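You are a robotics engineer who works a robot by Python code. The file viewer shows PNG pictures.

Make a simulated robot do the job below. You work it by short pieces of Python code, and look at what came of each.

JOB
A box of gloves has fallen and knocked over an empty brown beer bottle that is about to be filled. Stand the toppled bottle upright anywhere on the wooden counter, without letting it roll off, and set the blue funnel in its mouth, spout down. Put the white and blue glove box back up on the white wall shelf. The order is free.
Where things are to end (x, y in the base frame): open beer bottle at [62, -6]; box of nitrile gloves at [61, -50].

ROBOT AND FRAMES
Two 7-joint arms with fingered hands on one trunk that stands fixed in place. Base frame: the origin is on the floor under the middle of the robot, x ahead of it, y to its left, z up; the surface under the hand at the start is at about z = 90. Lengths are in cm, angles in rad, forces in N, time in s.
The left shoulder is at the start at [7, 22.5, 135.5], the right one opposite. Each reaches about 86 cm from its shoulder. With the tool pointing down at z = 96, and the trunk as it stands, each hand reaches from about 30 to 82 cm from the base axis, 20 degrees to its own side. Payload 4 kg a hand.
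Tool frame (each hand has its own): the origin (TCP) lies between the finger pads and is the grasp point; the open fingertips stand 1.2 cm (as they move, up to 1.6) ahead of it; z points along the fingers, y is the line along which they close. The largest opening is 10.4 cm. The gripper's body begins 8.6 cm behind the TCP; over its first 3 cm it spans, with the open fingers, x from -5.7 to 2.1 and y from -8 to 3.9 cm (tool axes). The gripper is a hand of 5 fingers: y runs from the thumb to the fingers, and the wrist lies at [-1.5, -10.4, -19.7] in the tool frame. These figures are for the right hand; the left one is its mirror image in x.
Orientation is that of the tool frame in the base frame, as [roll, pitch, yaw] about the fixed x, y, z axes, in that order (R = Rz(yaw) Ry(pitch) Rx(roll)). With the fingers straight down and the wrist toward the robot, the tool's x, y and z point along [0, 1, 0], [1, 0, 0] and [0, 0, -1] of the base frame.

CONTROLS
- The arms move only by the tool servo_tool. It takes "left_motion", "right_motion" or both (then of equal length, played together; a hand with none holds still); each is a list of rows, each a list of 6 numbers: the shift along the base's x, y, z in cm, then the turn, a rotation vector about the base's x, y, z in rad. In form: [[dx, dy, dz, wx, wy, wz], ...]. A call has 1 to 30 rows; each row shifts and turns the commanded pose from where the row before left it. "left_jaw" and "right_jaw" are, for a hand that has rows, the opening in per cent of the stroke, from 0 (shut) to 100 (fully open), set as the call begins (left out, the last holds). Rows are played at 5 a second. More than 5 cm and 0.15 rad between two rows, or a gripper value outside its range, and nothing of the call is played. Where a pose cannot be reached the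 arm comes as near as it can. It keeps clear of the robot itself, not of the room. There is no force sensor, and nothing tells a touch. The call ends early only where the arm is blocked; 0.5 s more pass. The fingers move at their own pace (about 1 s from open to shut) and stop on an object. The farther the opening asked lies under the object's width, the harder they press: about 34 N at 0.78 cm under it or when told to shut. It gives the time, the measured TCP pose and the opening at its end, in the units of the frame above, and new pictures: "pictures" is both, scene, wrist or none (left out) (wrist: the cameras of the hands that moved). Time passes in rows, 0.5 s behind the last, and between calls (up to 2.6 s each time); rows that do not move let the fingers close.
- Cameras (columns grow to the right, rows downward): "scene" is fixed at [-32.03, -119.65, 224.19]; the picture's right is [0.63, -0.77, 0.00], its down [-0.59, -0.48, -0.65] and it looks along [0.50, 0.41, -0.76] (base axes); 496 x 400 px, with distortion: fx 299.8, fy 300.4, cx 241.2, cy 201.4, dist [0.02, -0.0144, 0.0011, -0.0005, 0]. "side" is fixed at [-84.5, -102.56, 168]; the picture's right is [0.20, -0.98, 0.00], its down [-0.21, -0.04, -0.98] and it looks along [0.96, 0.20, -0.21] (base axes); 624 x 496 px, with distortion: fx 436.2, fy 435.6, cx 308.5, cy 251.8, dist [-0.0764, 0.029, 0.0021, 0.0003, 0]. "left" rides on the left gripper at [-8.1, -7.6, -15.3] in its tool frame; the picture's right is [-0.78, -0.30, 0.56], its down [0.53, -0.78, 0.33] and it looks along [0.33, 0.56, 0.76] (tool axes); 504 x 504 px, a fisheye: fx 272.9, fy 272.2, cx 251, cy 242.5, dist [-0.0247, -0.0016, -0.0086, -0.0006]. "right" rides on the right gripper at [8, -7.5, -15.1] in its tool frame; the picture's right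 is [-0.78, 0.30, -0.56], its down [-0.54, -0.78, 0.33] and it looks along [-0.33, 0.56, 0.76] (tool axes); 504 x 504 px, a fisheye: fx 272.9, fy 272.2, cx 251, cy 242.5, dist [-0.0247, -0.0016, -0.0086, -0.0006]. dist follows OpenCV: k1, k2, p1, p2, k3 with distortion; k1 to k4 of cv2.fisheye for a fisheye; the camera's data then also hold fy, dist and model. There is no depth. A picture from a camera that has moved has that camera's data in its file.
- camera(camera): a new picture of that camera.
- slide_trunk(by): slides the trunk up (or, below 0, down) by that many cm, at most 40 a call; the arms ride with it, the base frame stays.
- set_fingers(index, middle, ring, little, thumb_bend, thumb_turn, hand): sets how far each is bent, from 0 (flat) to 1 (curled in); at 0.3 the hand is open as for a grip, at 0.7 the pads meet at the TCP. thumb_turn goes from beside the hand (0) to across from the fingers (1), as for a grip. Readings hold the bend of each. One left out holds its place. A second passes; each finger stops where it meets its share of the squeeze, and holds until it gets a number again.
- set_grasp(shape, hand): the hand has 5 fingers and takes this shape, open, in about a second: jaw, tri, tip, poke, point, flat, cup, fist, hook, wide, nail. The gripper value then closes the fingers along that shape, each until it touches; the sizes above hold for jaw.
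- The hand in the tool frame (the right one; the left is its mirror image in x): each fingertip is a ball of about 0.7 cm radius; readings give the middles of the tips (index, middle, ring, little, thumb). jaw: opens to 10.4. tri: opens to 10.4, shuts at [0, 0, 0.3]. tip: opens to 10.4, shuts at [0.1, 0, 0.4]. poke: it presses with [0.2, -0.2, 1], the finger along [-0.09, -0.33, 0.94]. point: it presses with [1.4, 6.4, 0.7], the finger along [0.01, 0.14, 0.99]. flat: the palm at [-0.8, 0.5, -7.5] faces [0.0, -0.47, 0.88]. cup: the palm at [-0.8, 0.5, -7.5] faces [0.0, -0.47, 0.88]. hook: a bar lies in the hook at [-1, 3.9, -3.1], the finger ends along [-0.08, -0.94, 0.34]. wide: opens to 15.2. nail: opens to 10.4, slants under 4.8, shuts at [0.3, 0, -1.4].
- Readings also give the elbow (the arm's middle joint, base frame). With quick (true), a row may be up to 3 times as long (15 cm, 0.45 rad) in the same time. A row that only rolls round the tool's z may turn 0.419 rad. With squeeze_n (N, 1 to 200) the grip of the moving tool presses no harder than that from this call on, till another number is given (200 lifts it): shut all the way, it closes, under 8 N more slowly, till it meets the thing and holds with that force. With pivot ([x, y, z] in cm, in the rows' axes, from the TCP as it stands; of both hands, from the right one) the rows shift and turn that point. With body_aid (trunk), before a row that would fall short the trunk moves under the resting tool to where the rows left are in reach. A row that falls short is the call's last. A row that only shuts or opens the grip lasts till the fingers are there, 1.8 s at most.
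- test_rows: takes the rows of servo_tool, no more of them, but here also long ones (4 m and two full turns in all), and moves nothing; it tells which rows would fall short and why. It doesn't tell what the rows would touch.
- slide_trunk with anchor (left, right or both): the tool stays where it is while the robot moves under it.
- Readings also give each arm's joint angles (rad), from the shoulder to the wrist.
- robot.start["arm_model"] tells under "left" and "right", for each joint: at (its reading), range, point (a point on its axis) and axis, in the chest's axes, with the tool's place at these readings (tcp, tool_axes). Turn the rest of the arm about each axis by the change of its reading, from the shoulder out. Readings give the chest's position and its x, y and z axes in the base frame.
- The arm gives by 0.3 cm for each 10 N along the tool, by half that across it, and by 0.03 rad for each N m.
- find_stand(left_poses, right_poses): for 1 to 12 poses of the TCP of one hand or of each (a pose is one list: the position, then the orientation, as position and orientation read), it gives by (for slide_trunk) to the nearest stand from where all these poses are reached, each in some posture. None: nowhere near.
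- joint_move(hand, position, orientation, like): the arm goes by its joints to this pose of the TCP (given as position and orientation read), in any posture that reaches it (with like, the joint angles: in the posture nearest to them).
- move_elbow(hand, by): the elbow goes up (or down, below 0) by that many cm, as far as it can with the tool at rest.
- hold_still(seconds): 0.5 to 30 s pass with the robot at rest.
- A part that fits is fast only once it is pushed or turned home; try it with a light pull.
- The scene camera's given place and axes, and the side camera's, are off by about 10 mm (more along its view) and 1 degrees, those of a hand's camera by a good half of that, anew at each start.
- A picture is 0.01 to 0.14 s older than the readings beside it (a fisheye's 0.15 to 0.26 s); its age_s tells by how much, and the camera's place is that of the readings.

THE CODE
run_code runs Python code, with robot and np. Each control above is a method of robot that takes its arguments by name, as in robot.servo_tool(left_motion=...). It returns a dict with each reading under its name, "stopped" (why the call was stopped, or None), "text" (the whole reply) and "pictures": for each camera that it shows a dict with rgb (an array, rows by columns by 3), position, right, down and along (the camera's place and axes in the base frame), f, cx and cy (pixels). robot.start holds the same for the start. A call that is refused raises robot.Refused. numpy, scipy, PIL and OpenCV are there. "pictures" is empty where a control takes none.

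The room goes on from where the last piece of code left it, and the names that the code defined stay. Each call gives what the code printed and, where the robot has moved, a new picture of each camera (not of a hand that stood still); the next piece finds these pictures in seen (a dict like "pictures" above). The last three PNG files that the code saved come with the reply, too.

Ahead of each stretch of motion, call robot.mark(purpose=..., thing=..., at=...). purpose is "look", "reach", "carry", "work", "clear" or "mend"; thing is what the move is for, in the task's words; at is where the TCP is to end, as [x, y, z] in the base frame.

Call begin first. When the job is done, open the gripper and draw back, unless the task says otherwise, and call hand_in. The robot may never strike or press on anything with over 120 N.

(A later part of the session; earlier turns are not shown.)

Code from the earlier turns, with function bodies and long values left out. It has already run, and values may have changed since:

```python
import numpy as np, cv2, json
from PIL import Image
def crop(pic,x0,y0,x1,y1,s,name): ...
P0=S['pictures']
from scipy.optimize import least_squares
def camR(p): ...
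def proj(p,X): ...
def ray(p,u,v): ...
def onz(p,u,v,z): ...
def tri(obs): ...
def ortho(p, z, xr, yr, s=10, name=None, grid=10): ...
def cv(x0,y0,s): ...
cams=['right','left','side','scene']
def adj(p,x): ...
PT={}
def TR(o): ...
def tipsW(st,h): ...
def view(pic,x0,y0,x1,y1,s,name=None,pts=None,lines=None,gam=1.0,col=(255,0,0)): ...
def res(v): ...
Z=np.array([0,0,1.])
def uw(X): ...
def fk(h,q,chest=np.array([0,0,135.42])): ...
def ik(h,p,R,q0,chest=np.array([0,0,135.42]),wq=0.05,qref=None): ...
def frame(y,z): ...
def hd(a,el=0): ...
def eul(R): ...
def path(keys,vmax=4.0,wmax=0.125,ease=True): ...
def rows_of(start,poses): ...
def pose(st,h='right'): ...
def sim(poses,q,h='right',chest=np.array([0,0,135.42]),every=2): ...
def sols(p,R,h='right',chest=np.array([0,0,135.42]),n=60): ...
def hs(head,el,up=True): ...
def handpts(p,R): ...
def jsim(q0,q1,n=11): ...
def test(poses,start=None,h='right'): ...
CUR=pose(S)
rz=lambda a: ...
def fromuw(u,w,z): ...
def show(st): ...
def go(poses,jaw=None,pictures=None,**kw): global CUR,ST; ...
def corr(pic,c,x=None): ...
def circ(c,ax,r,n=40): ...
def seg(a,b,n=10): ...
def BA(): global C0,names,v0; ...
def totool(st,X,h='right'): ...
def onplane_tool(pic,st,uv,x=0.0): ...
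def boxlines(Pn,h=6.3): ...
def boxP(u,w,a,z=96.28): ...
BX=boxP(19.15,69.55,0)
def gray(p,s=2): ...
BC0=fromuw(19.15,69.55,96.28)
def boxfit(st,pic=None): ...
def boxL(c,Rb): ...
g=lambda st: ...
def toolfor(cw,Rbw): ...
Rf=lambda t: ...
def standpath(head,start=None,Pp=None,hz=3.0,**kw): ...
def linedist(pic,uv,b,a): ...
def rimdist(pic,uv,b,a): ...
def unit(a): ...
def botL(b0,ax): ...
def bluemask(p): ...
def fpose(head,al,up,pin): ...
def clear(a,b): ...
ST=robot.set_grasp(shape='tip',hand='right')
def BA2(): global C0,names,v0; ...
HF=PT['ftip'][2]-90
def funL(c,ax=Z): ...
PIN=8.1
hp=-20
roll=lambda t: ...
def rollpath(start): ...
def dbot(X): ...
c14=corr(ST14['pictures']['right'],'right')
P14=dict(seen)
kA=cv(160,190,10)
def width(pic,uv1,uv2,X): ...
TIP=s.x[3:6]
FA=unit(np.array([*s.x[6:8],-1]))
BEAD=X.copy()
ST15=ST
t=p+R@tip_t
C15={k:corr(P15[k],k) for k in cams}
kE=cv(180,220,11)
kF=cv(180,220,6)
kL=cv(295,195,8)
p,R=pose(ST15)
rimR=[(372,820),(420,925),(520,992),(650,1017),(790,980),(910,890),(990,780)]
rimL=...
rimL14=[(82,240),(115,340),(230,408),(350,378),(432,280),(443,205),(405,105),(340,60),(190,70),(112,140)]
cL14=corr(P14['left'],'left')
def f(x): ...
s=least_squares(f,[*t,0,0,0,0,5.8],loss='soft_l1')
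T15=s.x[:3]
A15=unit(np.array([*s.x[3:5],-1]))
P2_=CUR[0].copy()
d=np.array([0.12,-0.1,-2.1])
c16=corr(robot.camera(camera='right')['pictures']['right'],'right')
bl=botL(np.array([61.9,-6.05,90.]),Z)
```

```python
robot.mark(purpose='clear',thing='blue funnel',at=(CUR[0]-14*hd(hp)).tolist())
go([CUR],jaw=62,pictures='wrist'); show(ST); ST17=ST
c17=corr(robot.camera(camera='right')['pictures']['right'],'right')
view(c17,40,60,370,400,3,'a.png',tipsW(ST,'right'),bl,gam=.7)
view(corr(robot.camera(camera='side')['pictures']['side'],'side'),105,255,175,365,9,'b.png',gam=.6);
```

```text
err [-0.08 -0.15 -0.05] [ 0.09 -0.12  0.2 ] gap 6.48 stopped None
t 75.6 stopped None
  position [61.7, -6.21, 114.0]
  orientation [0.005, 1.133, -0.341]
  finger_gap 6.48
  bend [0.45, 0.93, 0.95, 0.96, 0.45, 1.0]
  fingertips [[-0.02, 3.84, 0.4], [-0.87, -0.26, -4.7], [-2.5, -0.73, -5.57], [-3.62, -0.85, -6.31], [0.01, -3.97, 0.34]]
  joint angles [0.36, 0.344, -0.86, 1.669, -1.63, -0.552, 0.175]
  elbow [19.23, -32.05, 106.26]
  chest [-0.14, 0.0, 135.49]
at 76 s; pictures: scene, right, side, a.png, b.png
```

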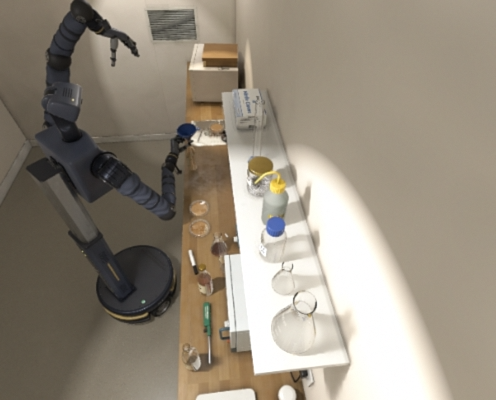

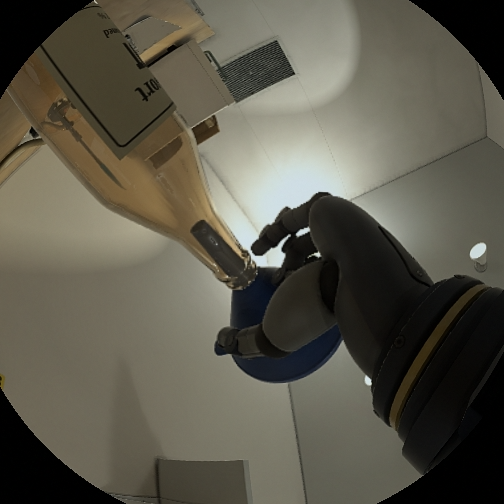

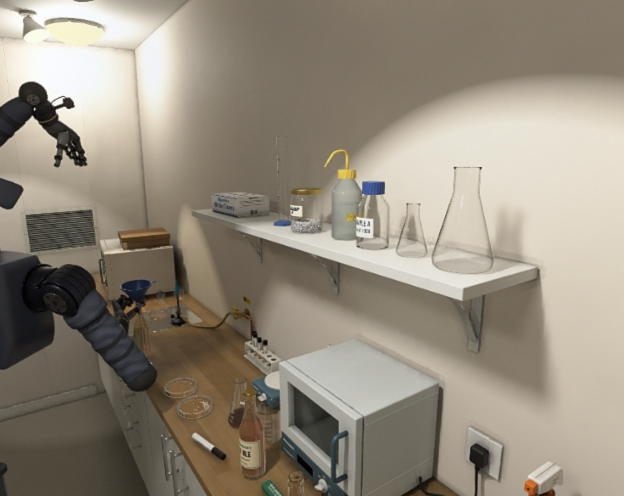

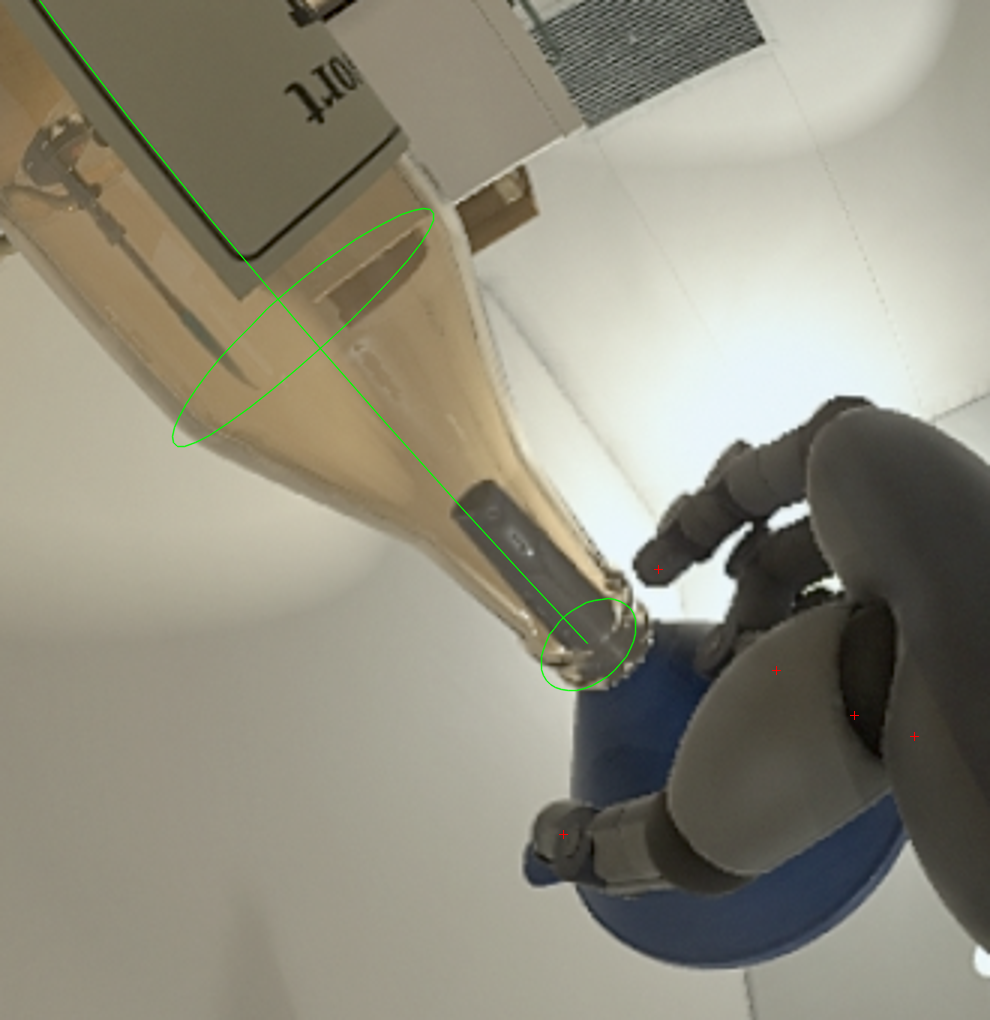

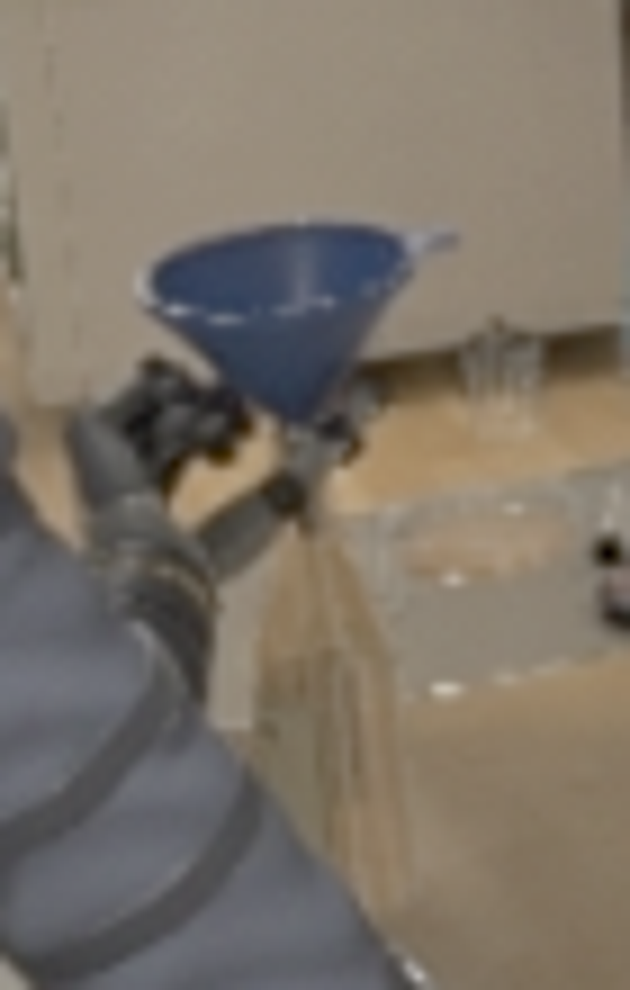

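```python
e1=CUR[0]-6*hd(hp)+[0,0,-0.3]; e2=CUR[0]-13*hd(hp)+[0,-6,1.0]
ps=path([CUR,(e1,CUR[1]),(e2,CUR[1])],vmax=2.6); t_=test(ps); print(len(ps),t_); assert 'every' in t_
robot.mark(purpose='clear',thing='blue funnel',at=e2.tolist())
go(ps,jaw=100 if False else None,pictures='wrist'); show(ST)
PE={k:robot.camera(camera=k)['pictures'][k] for k in cams}; CE={k:corr(PE[k],k) for k in cams}
view(CE['right'],0,0,504,504,2,'a.png',None,botL(np.array([61.7,-5.9,90.]),Z),gam=.7)
a=view(CE['side'],100,175,330,496,3,None,gam=.7); Image.fromarray(a).save('b.png')
view(CE['left'],280,0,504,330,4,'c.png',[PT['pet1'],PT['pet2'],PT['hole6'],PT['cap1'],PT['cap4']],gam=.8);
```

```text
7 every row is in reach
err [-0.01  0.15 -0.05] [0.21 0.08 0.33] gap 6.49 stopped None
t 77.4 stopped None
  position [49.56, -7.46, 115.0]
  orientation [0.007, 1.137, -0.337]
  finger_gap 6.49
  bend [0.45, 0.93, 0.95, 0.96, 0.45, 1.0]
  fingertips [[-0.02, 3.84, 0.4], [-0.87, -0.26, -4.7], [-2.53, -0.66, -5.52], [-3.62, -0.85, -6.31], [0.01, -3.97, 0.34]]
  joint angles [0.068, 0.475, -0.873, 2.051, -1.611, -0.634, -0.03]
  elbow [10.23, -36.09, 105.73]
  chest [-0.15, -0.02, 135.49]
at 77 s; pictures: scene, right, side, a.png, b.png, c.png
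```

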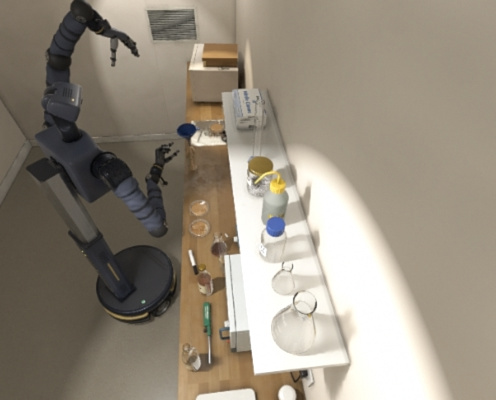

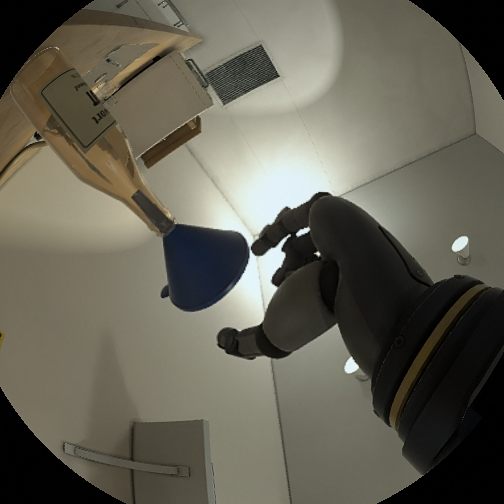

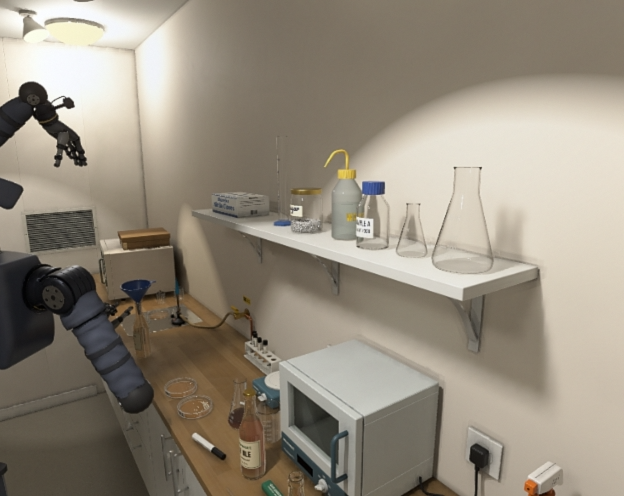

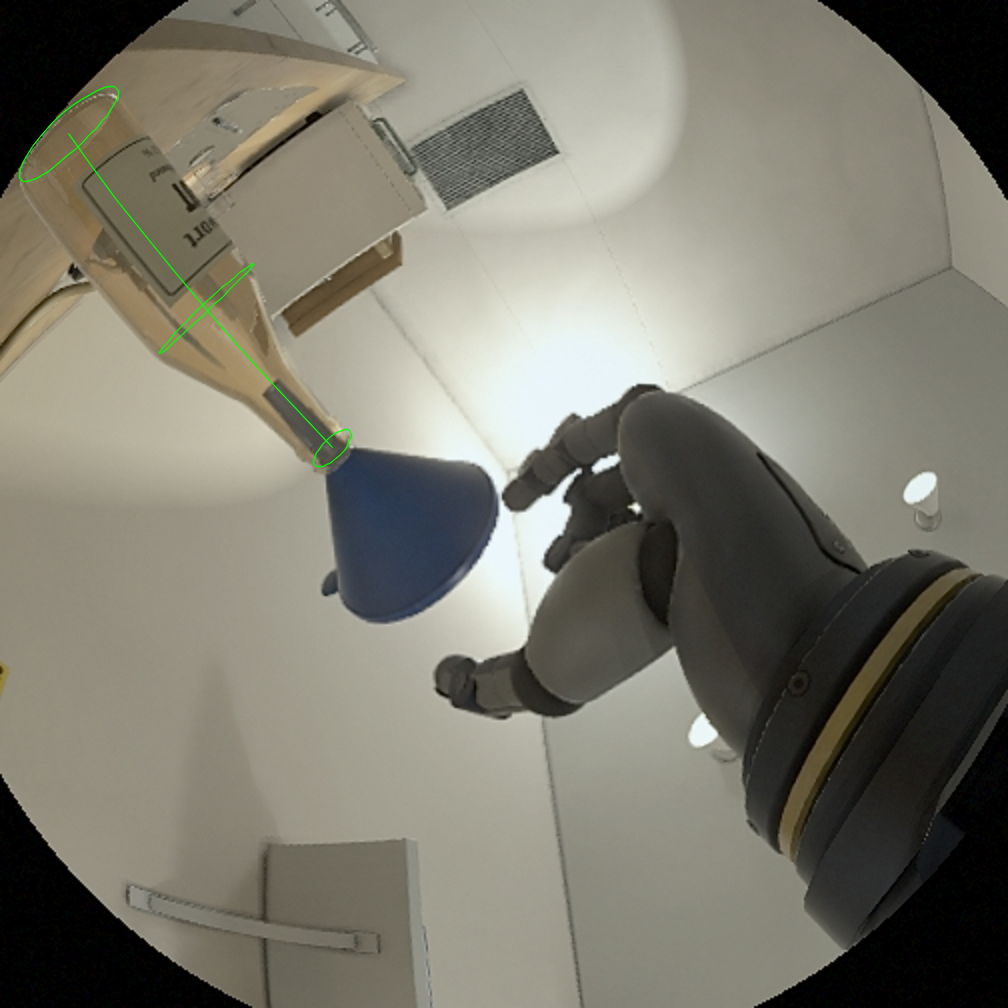

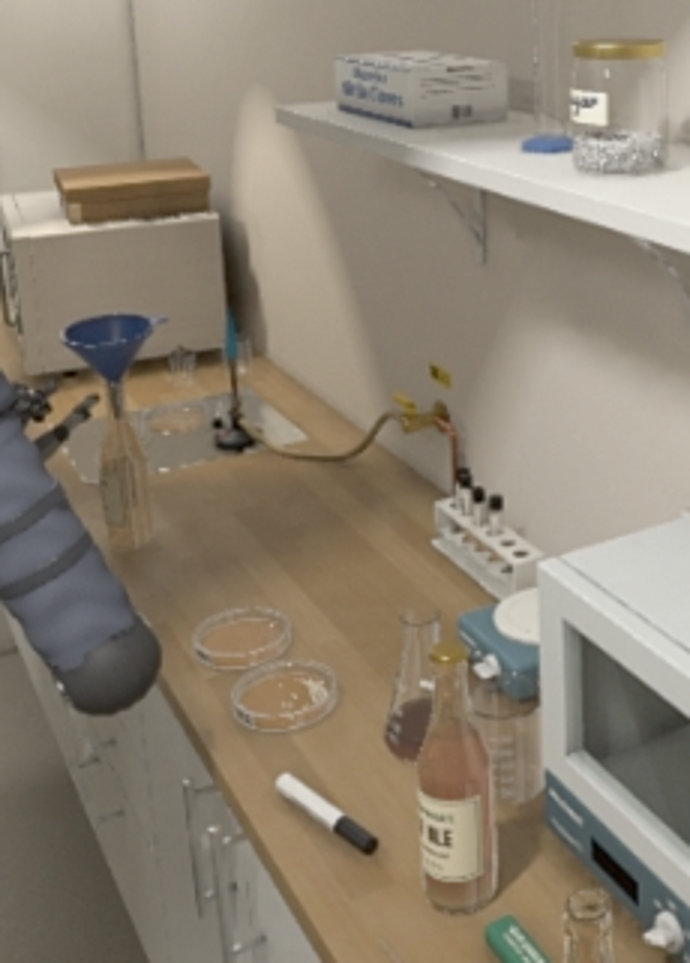

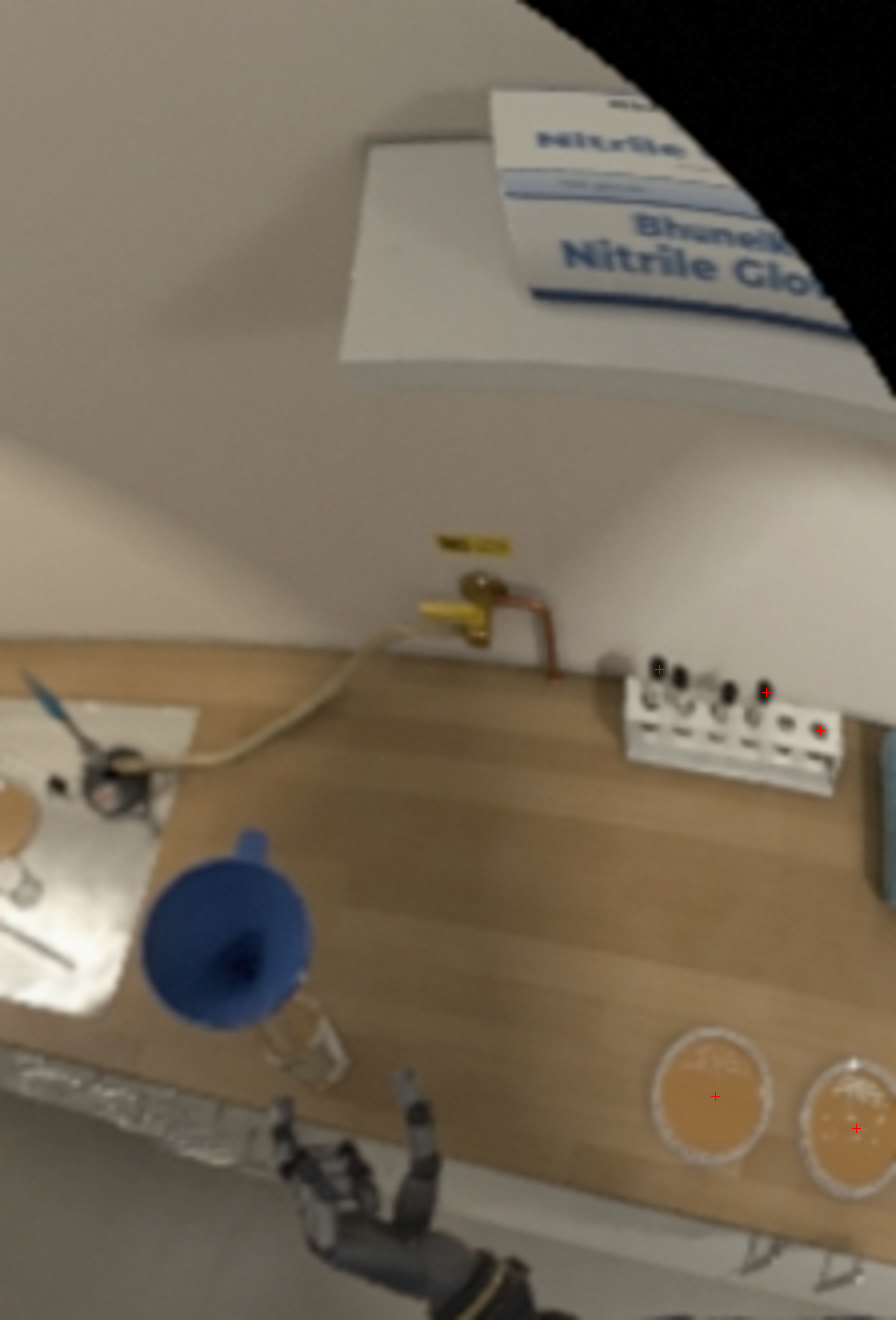

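```python
def diff(a,b):
    A=cv2.GaussianBlur(np.asarray(a['rgb']).astype(np.float32),(0,0),1); B=cv2.GaussianBlur(np.asarray(b['rgb']).astype(np.float32),(0,0),1)
    B*=np.median(A)/np.median(B); return np.clip(np.abs(A-B)*4,0,255).astype(np.uint8)
Image.fromarray(diff(P0['side'],PE['side'])).resize((1248,992)).save('a.png')
Image.fromarray(diff(P0['scene'],PE['scene'])).resize((992,800)).save('b.png')
Lb=[np.array([61,-50,154.2])+(l_-BC0)@rz(-90).T for l_ in boxlines(BX)]
a=view(CE['scene'],215,75,285,145,8,None,None,Lb); b=view(CE['side'],200,170,280,240,8,None,None,Lb)
Image.fromarray(np.hstack([a,b])).save('c.png')
```

```text
at 77 s; pictures: a.png, b.png, c.png
```

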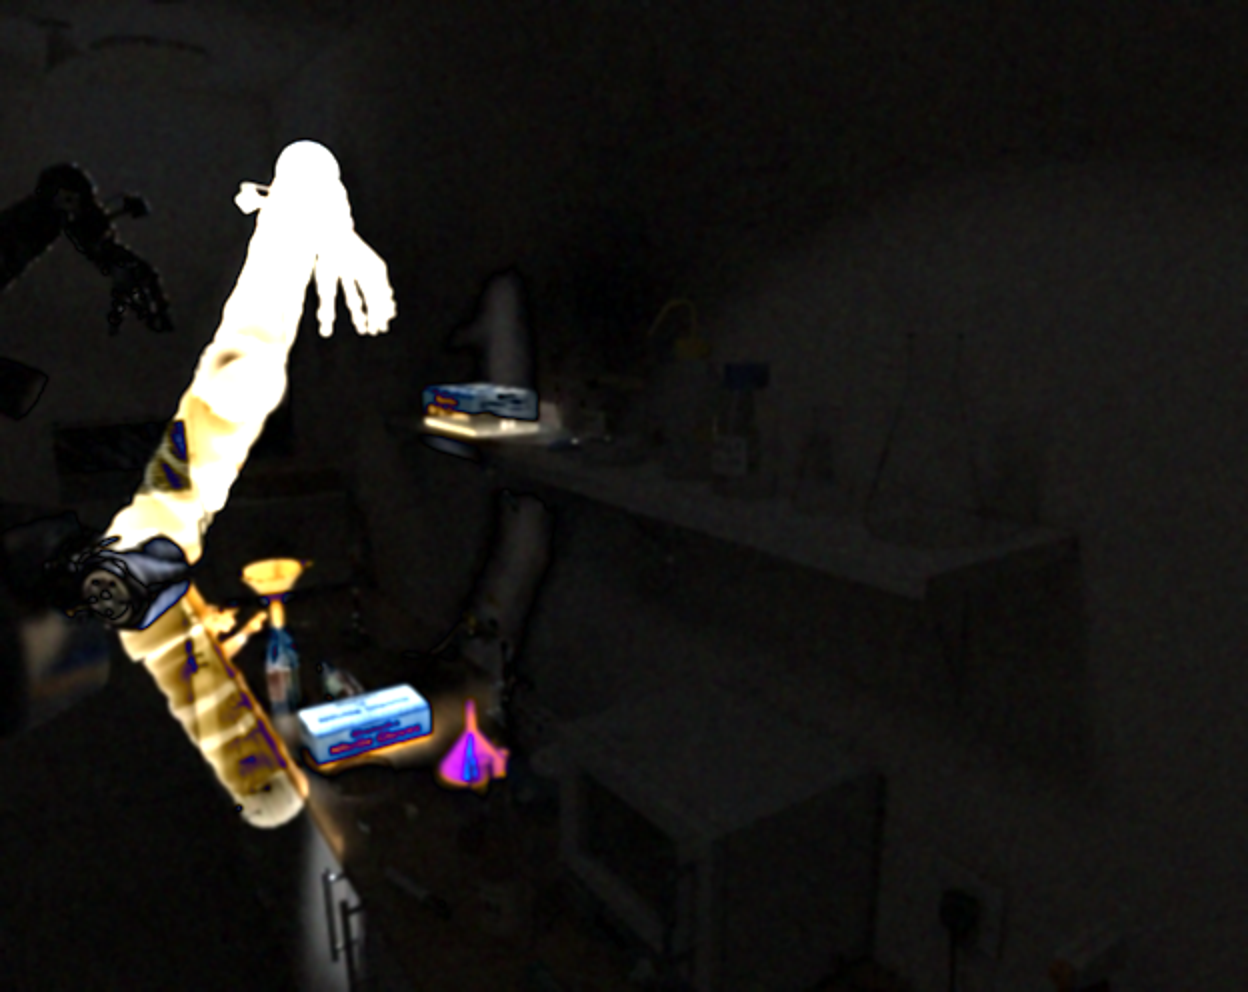

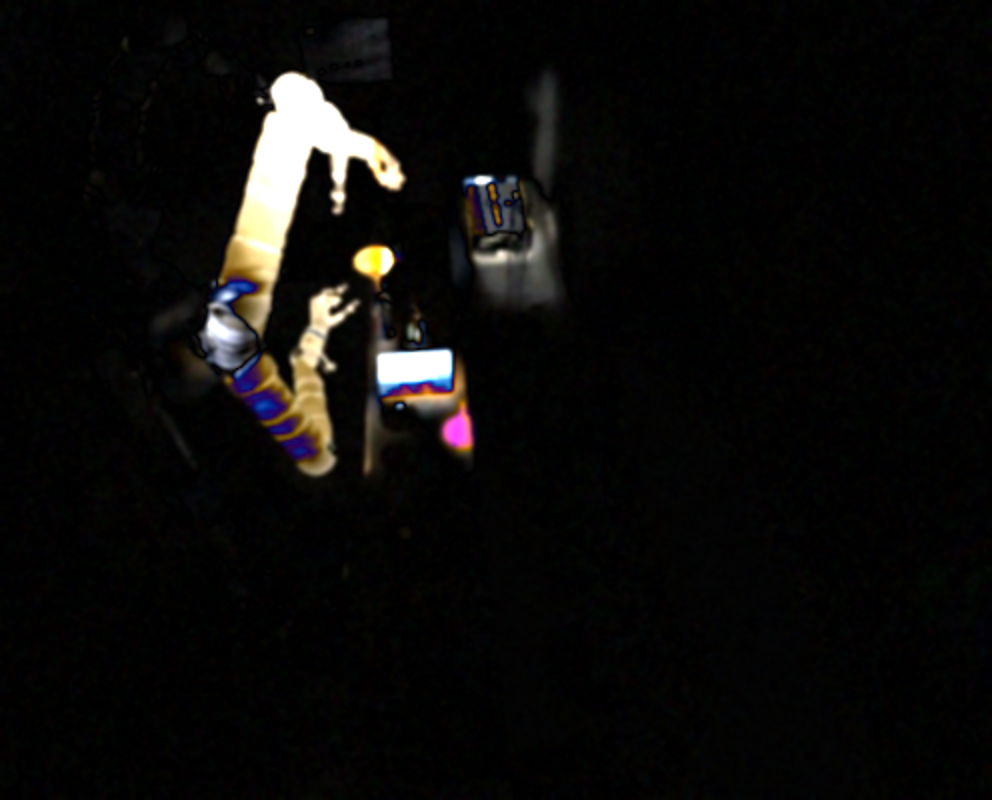

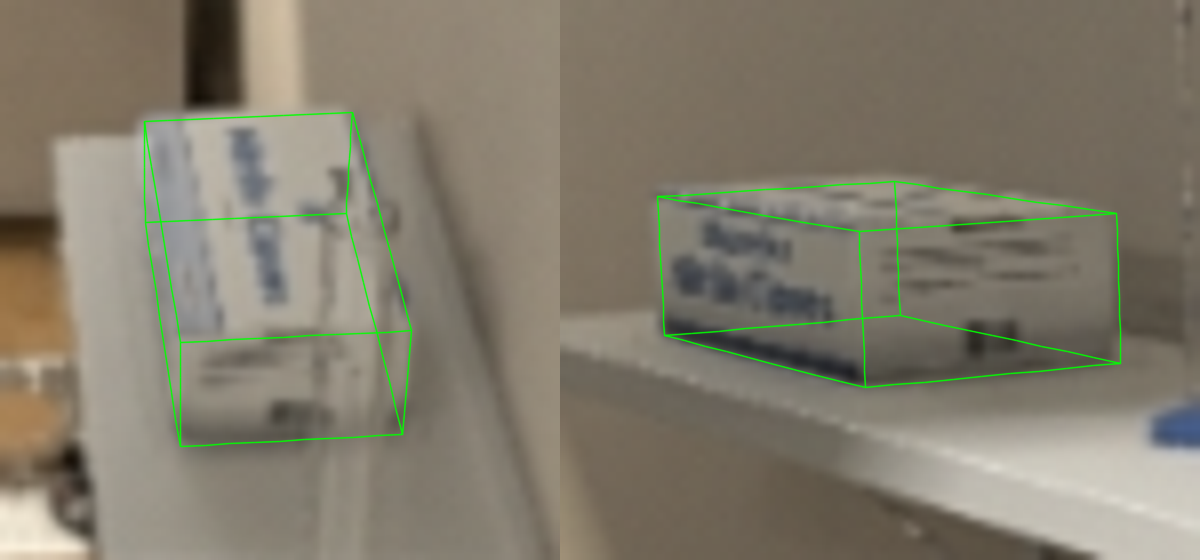

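Request:
hand_in()

```text
Handed in.
```

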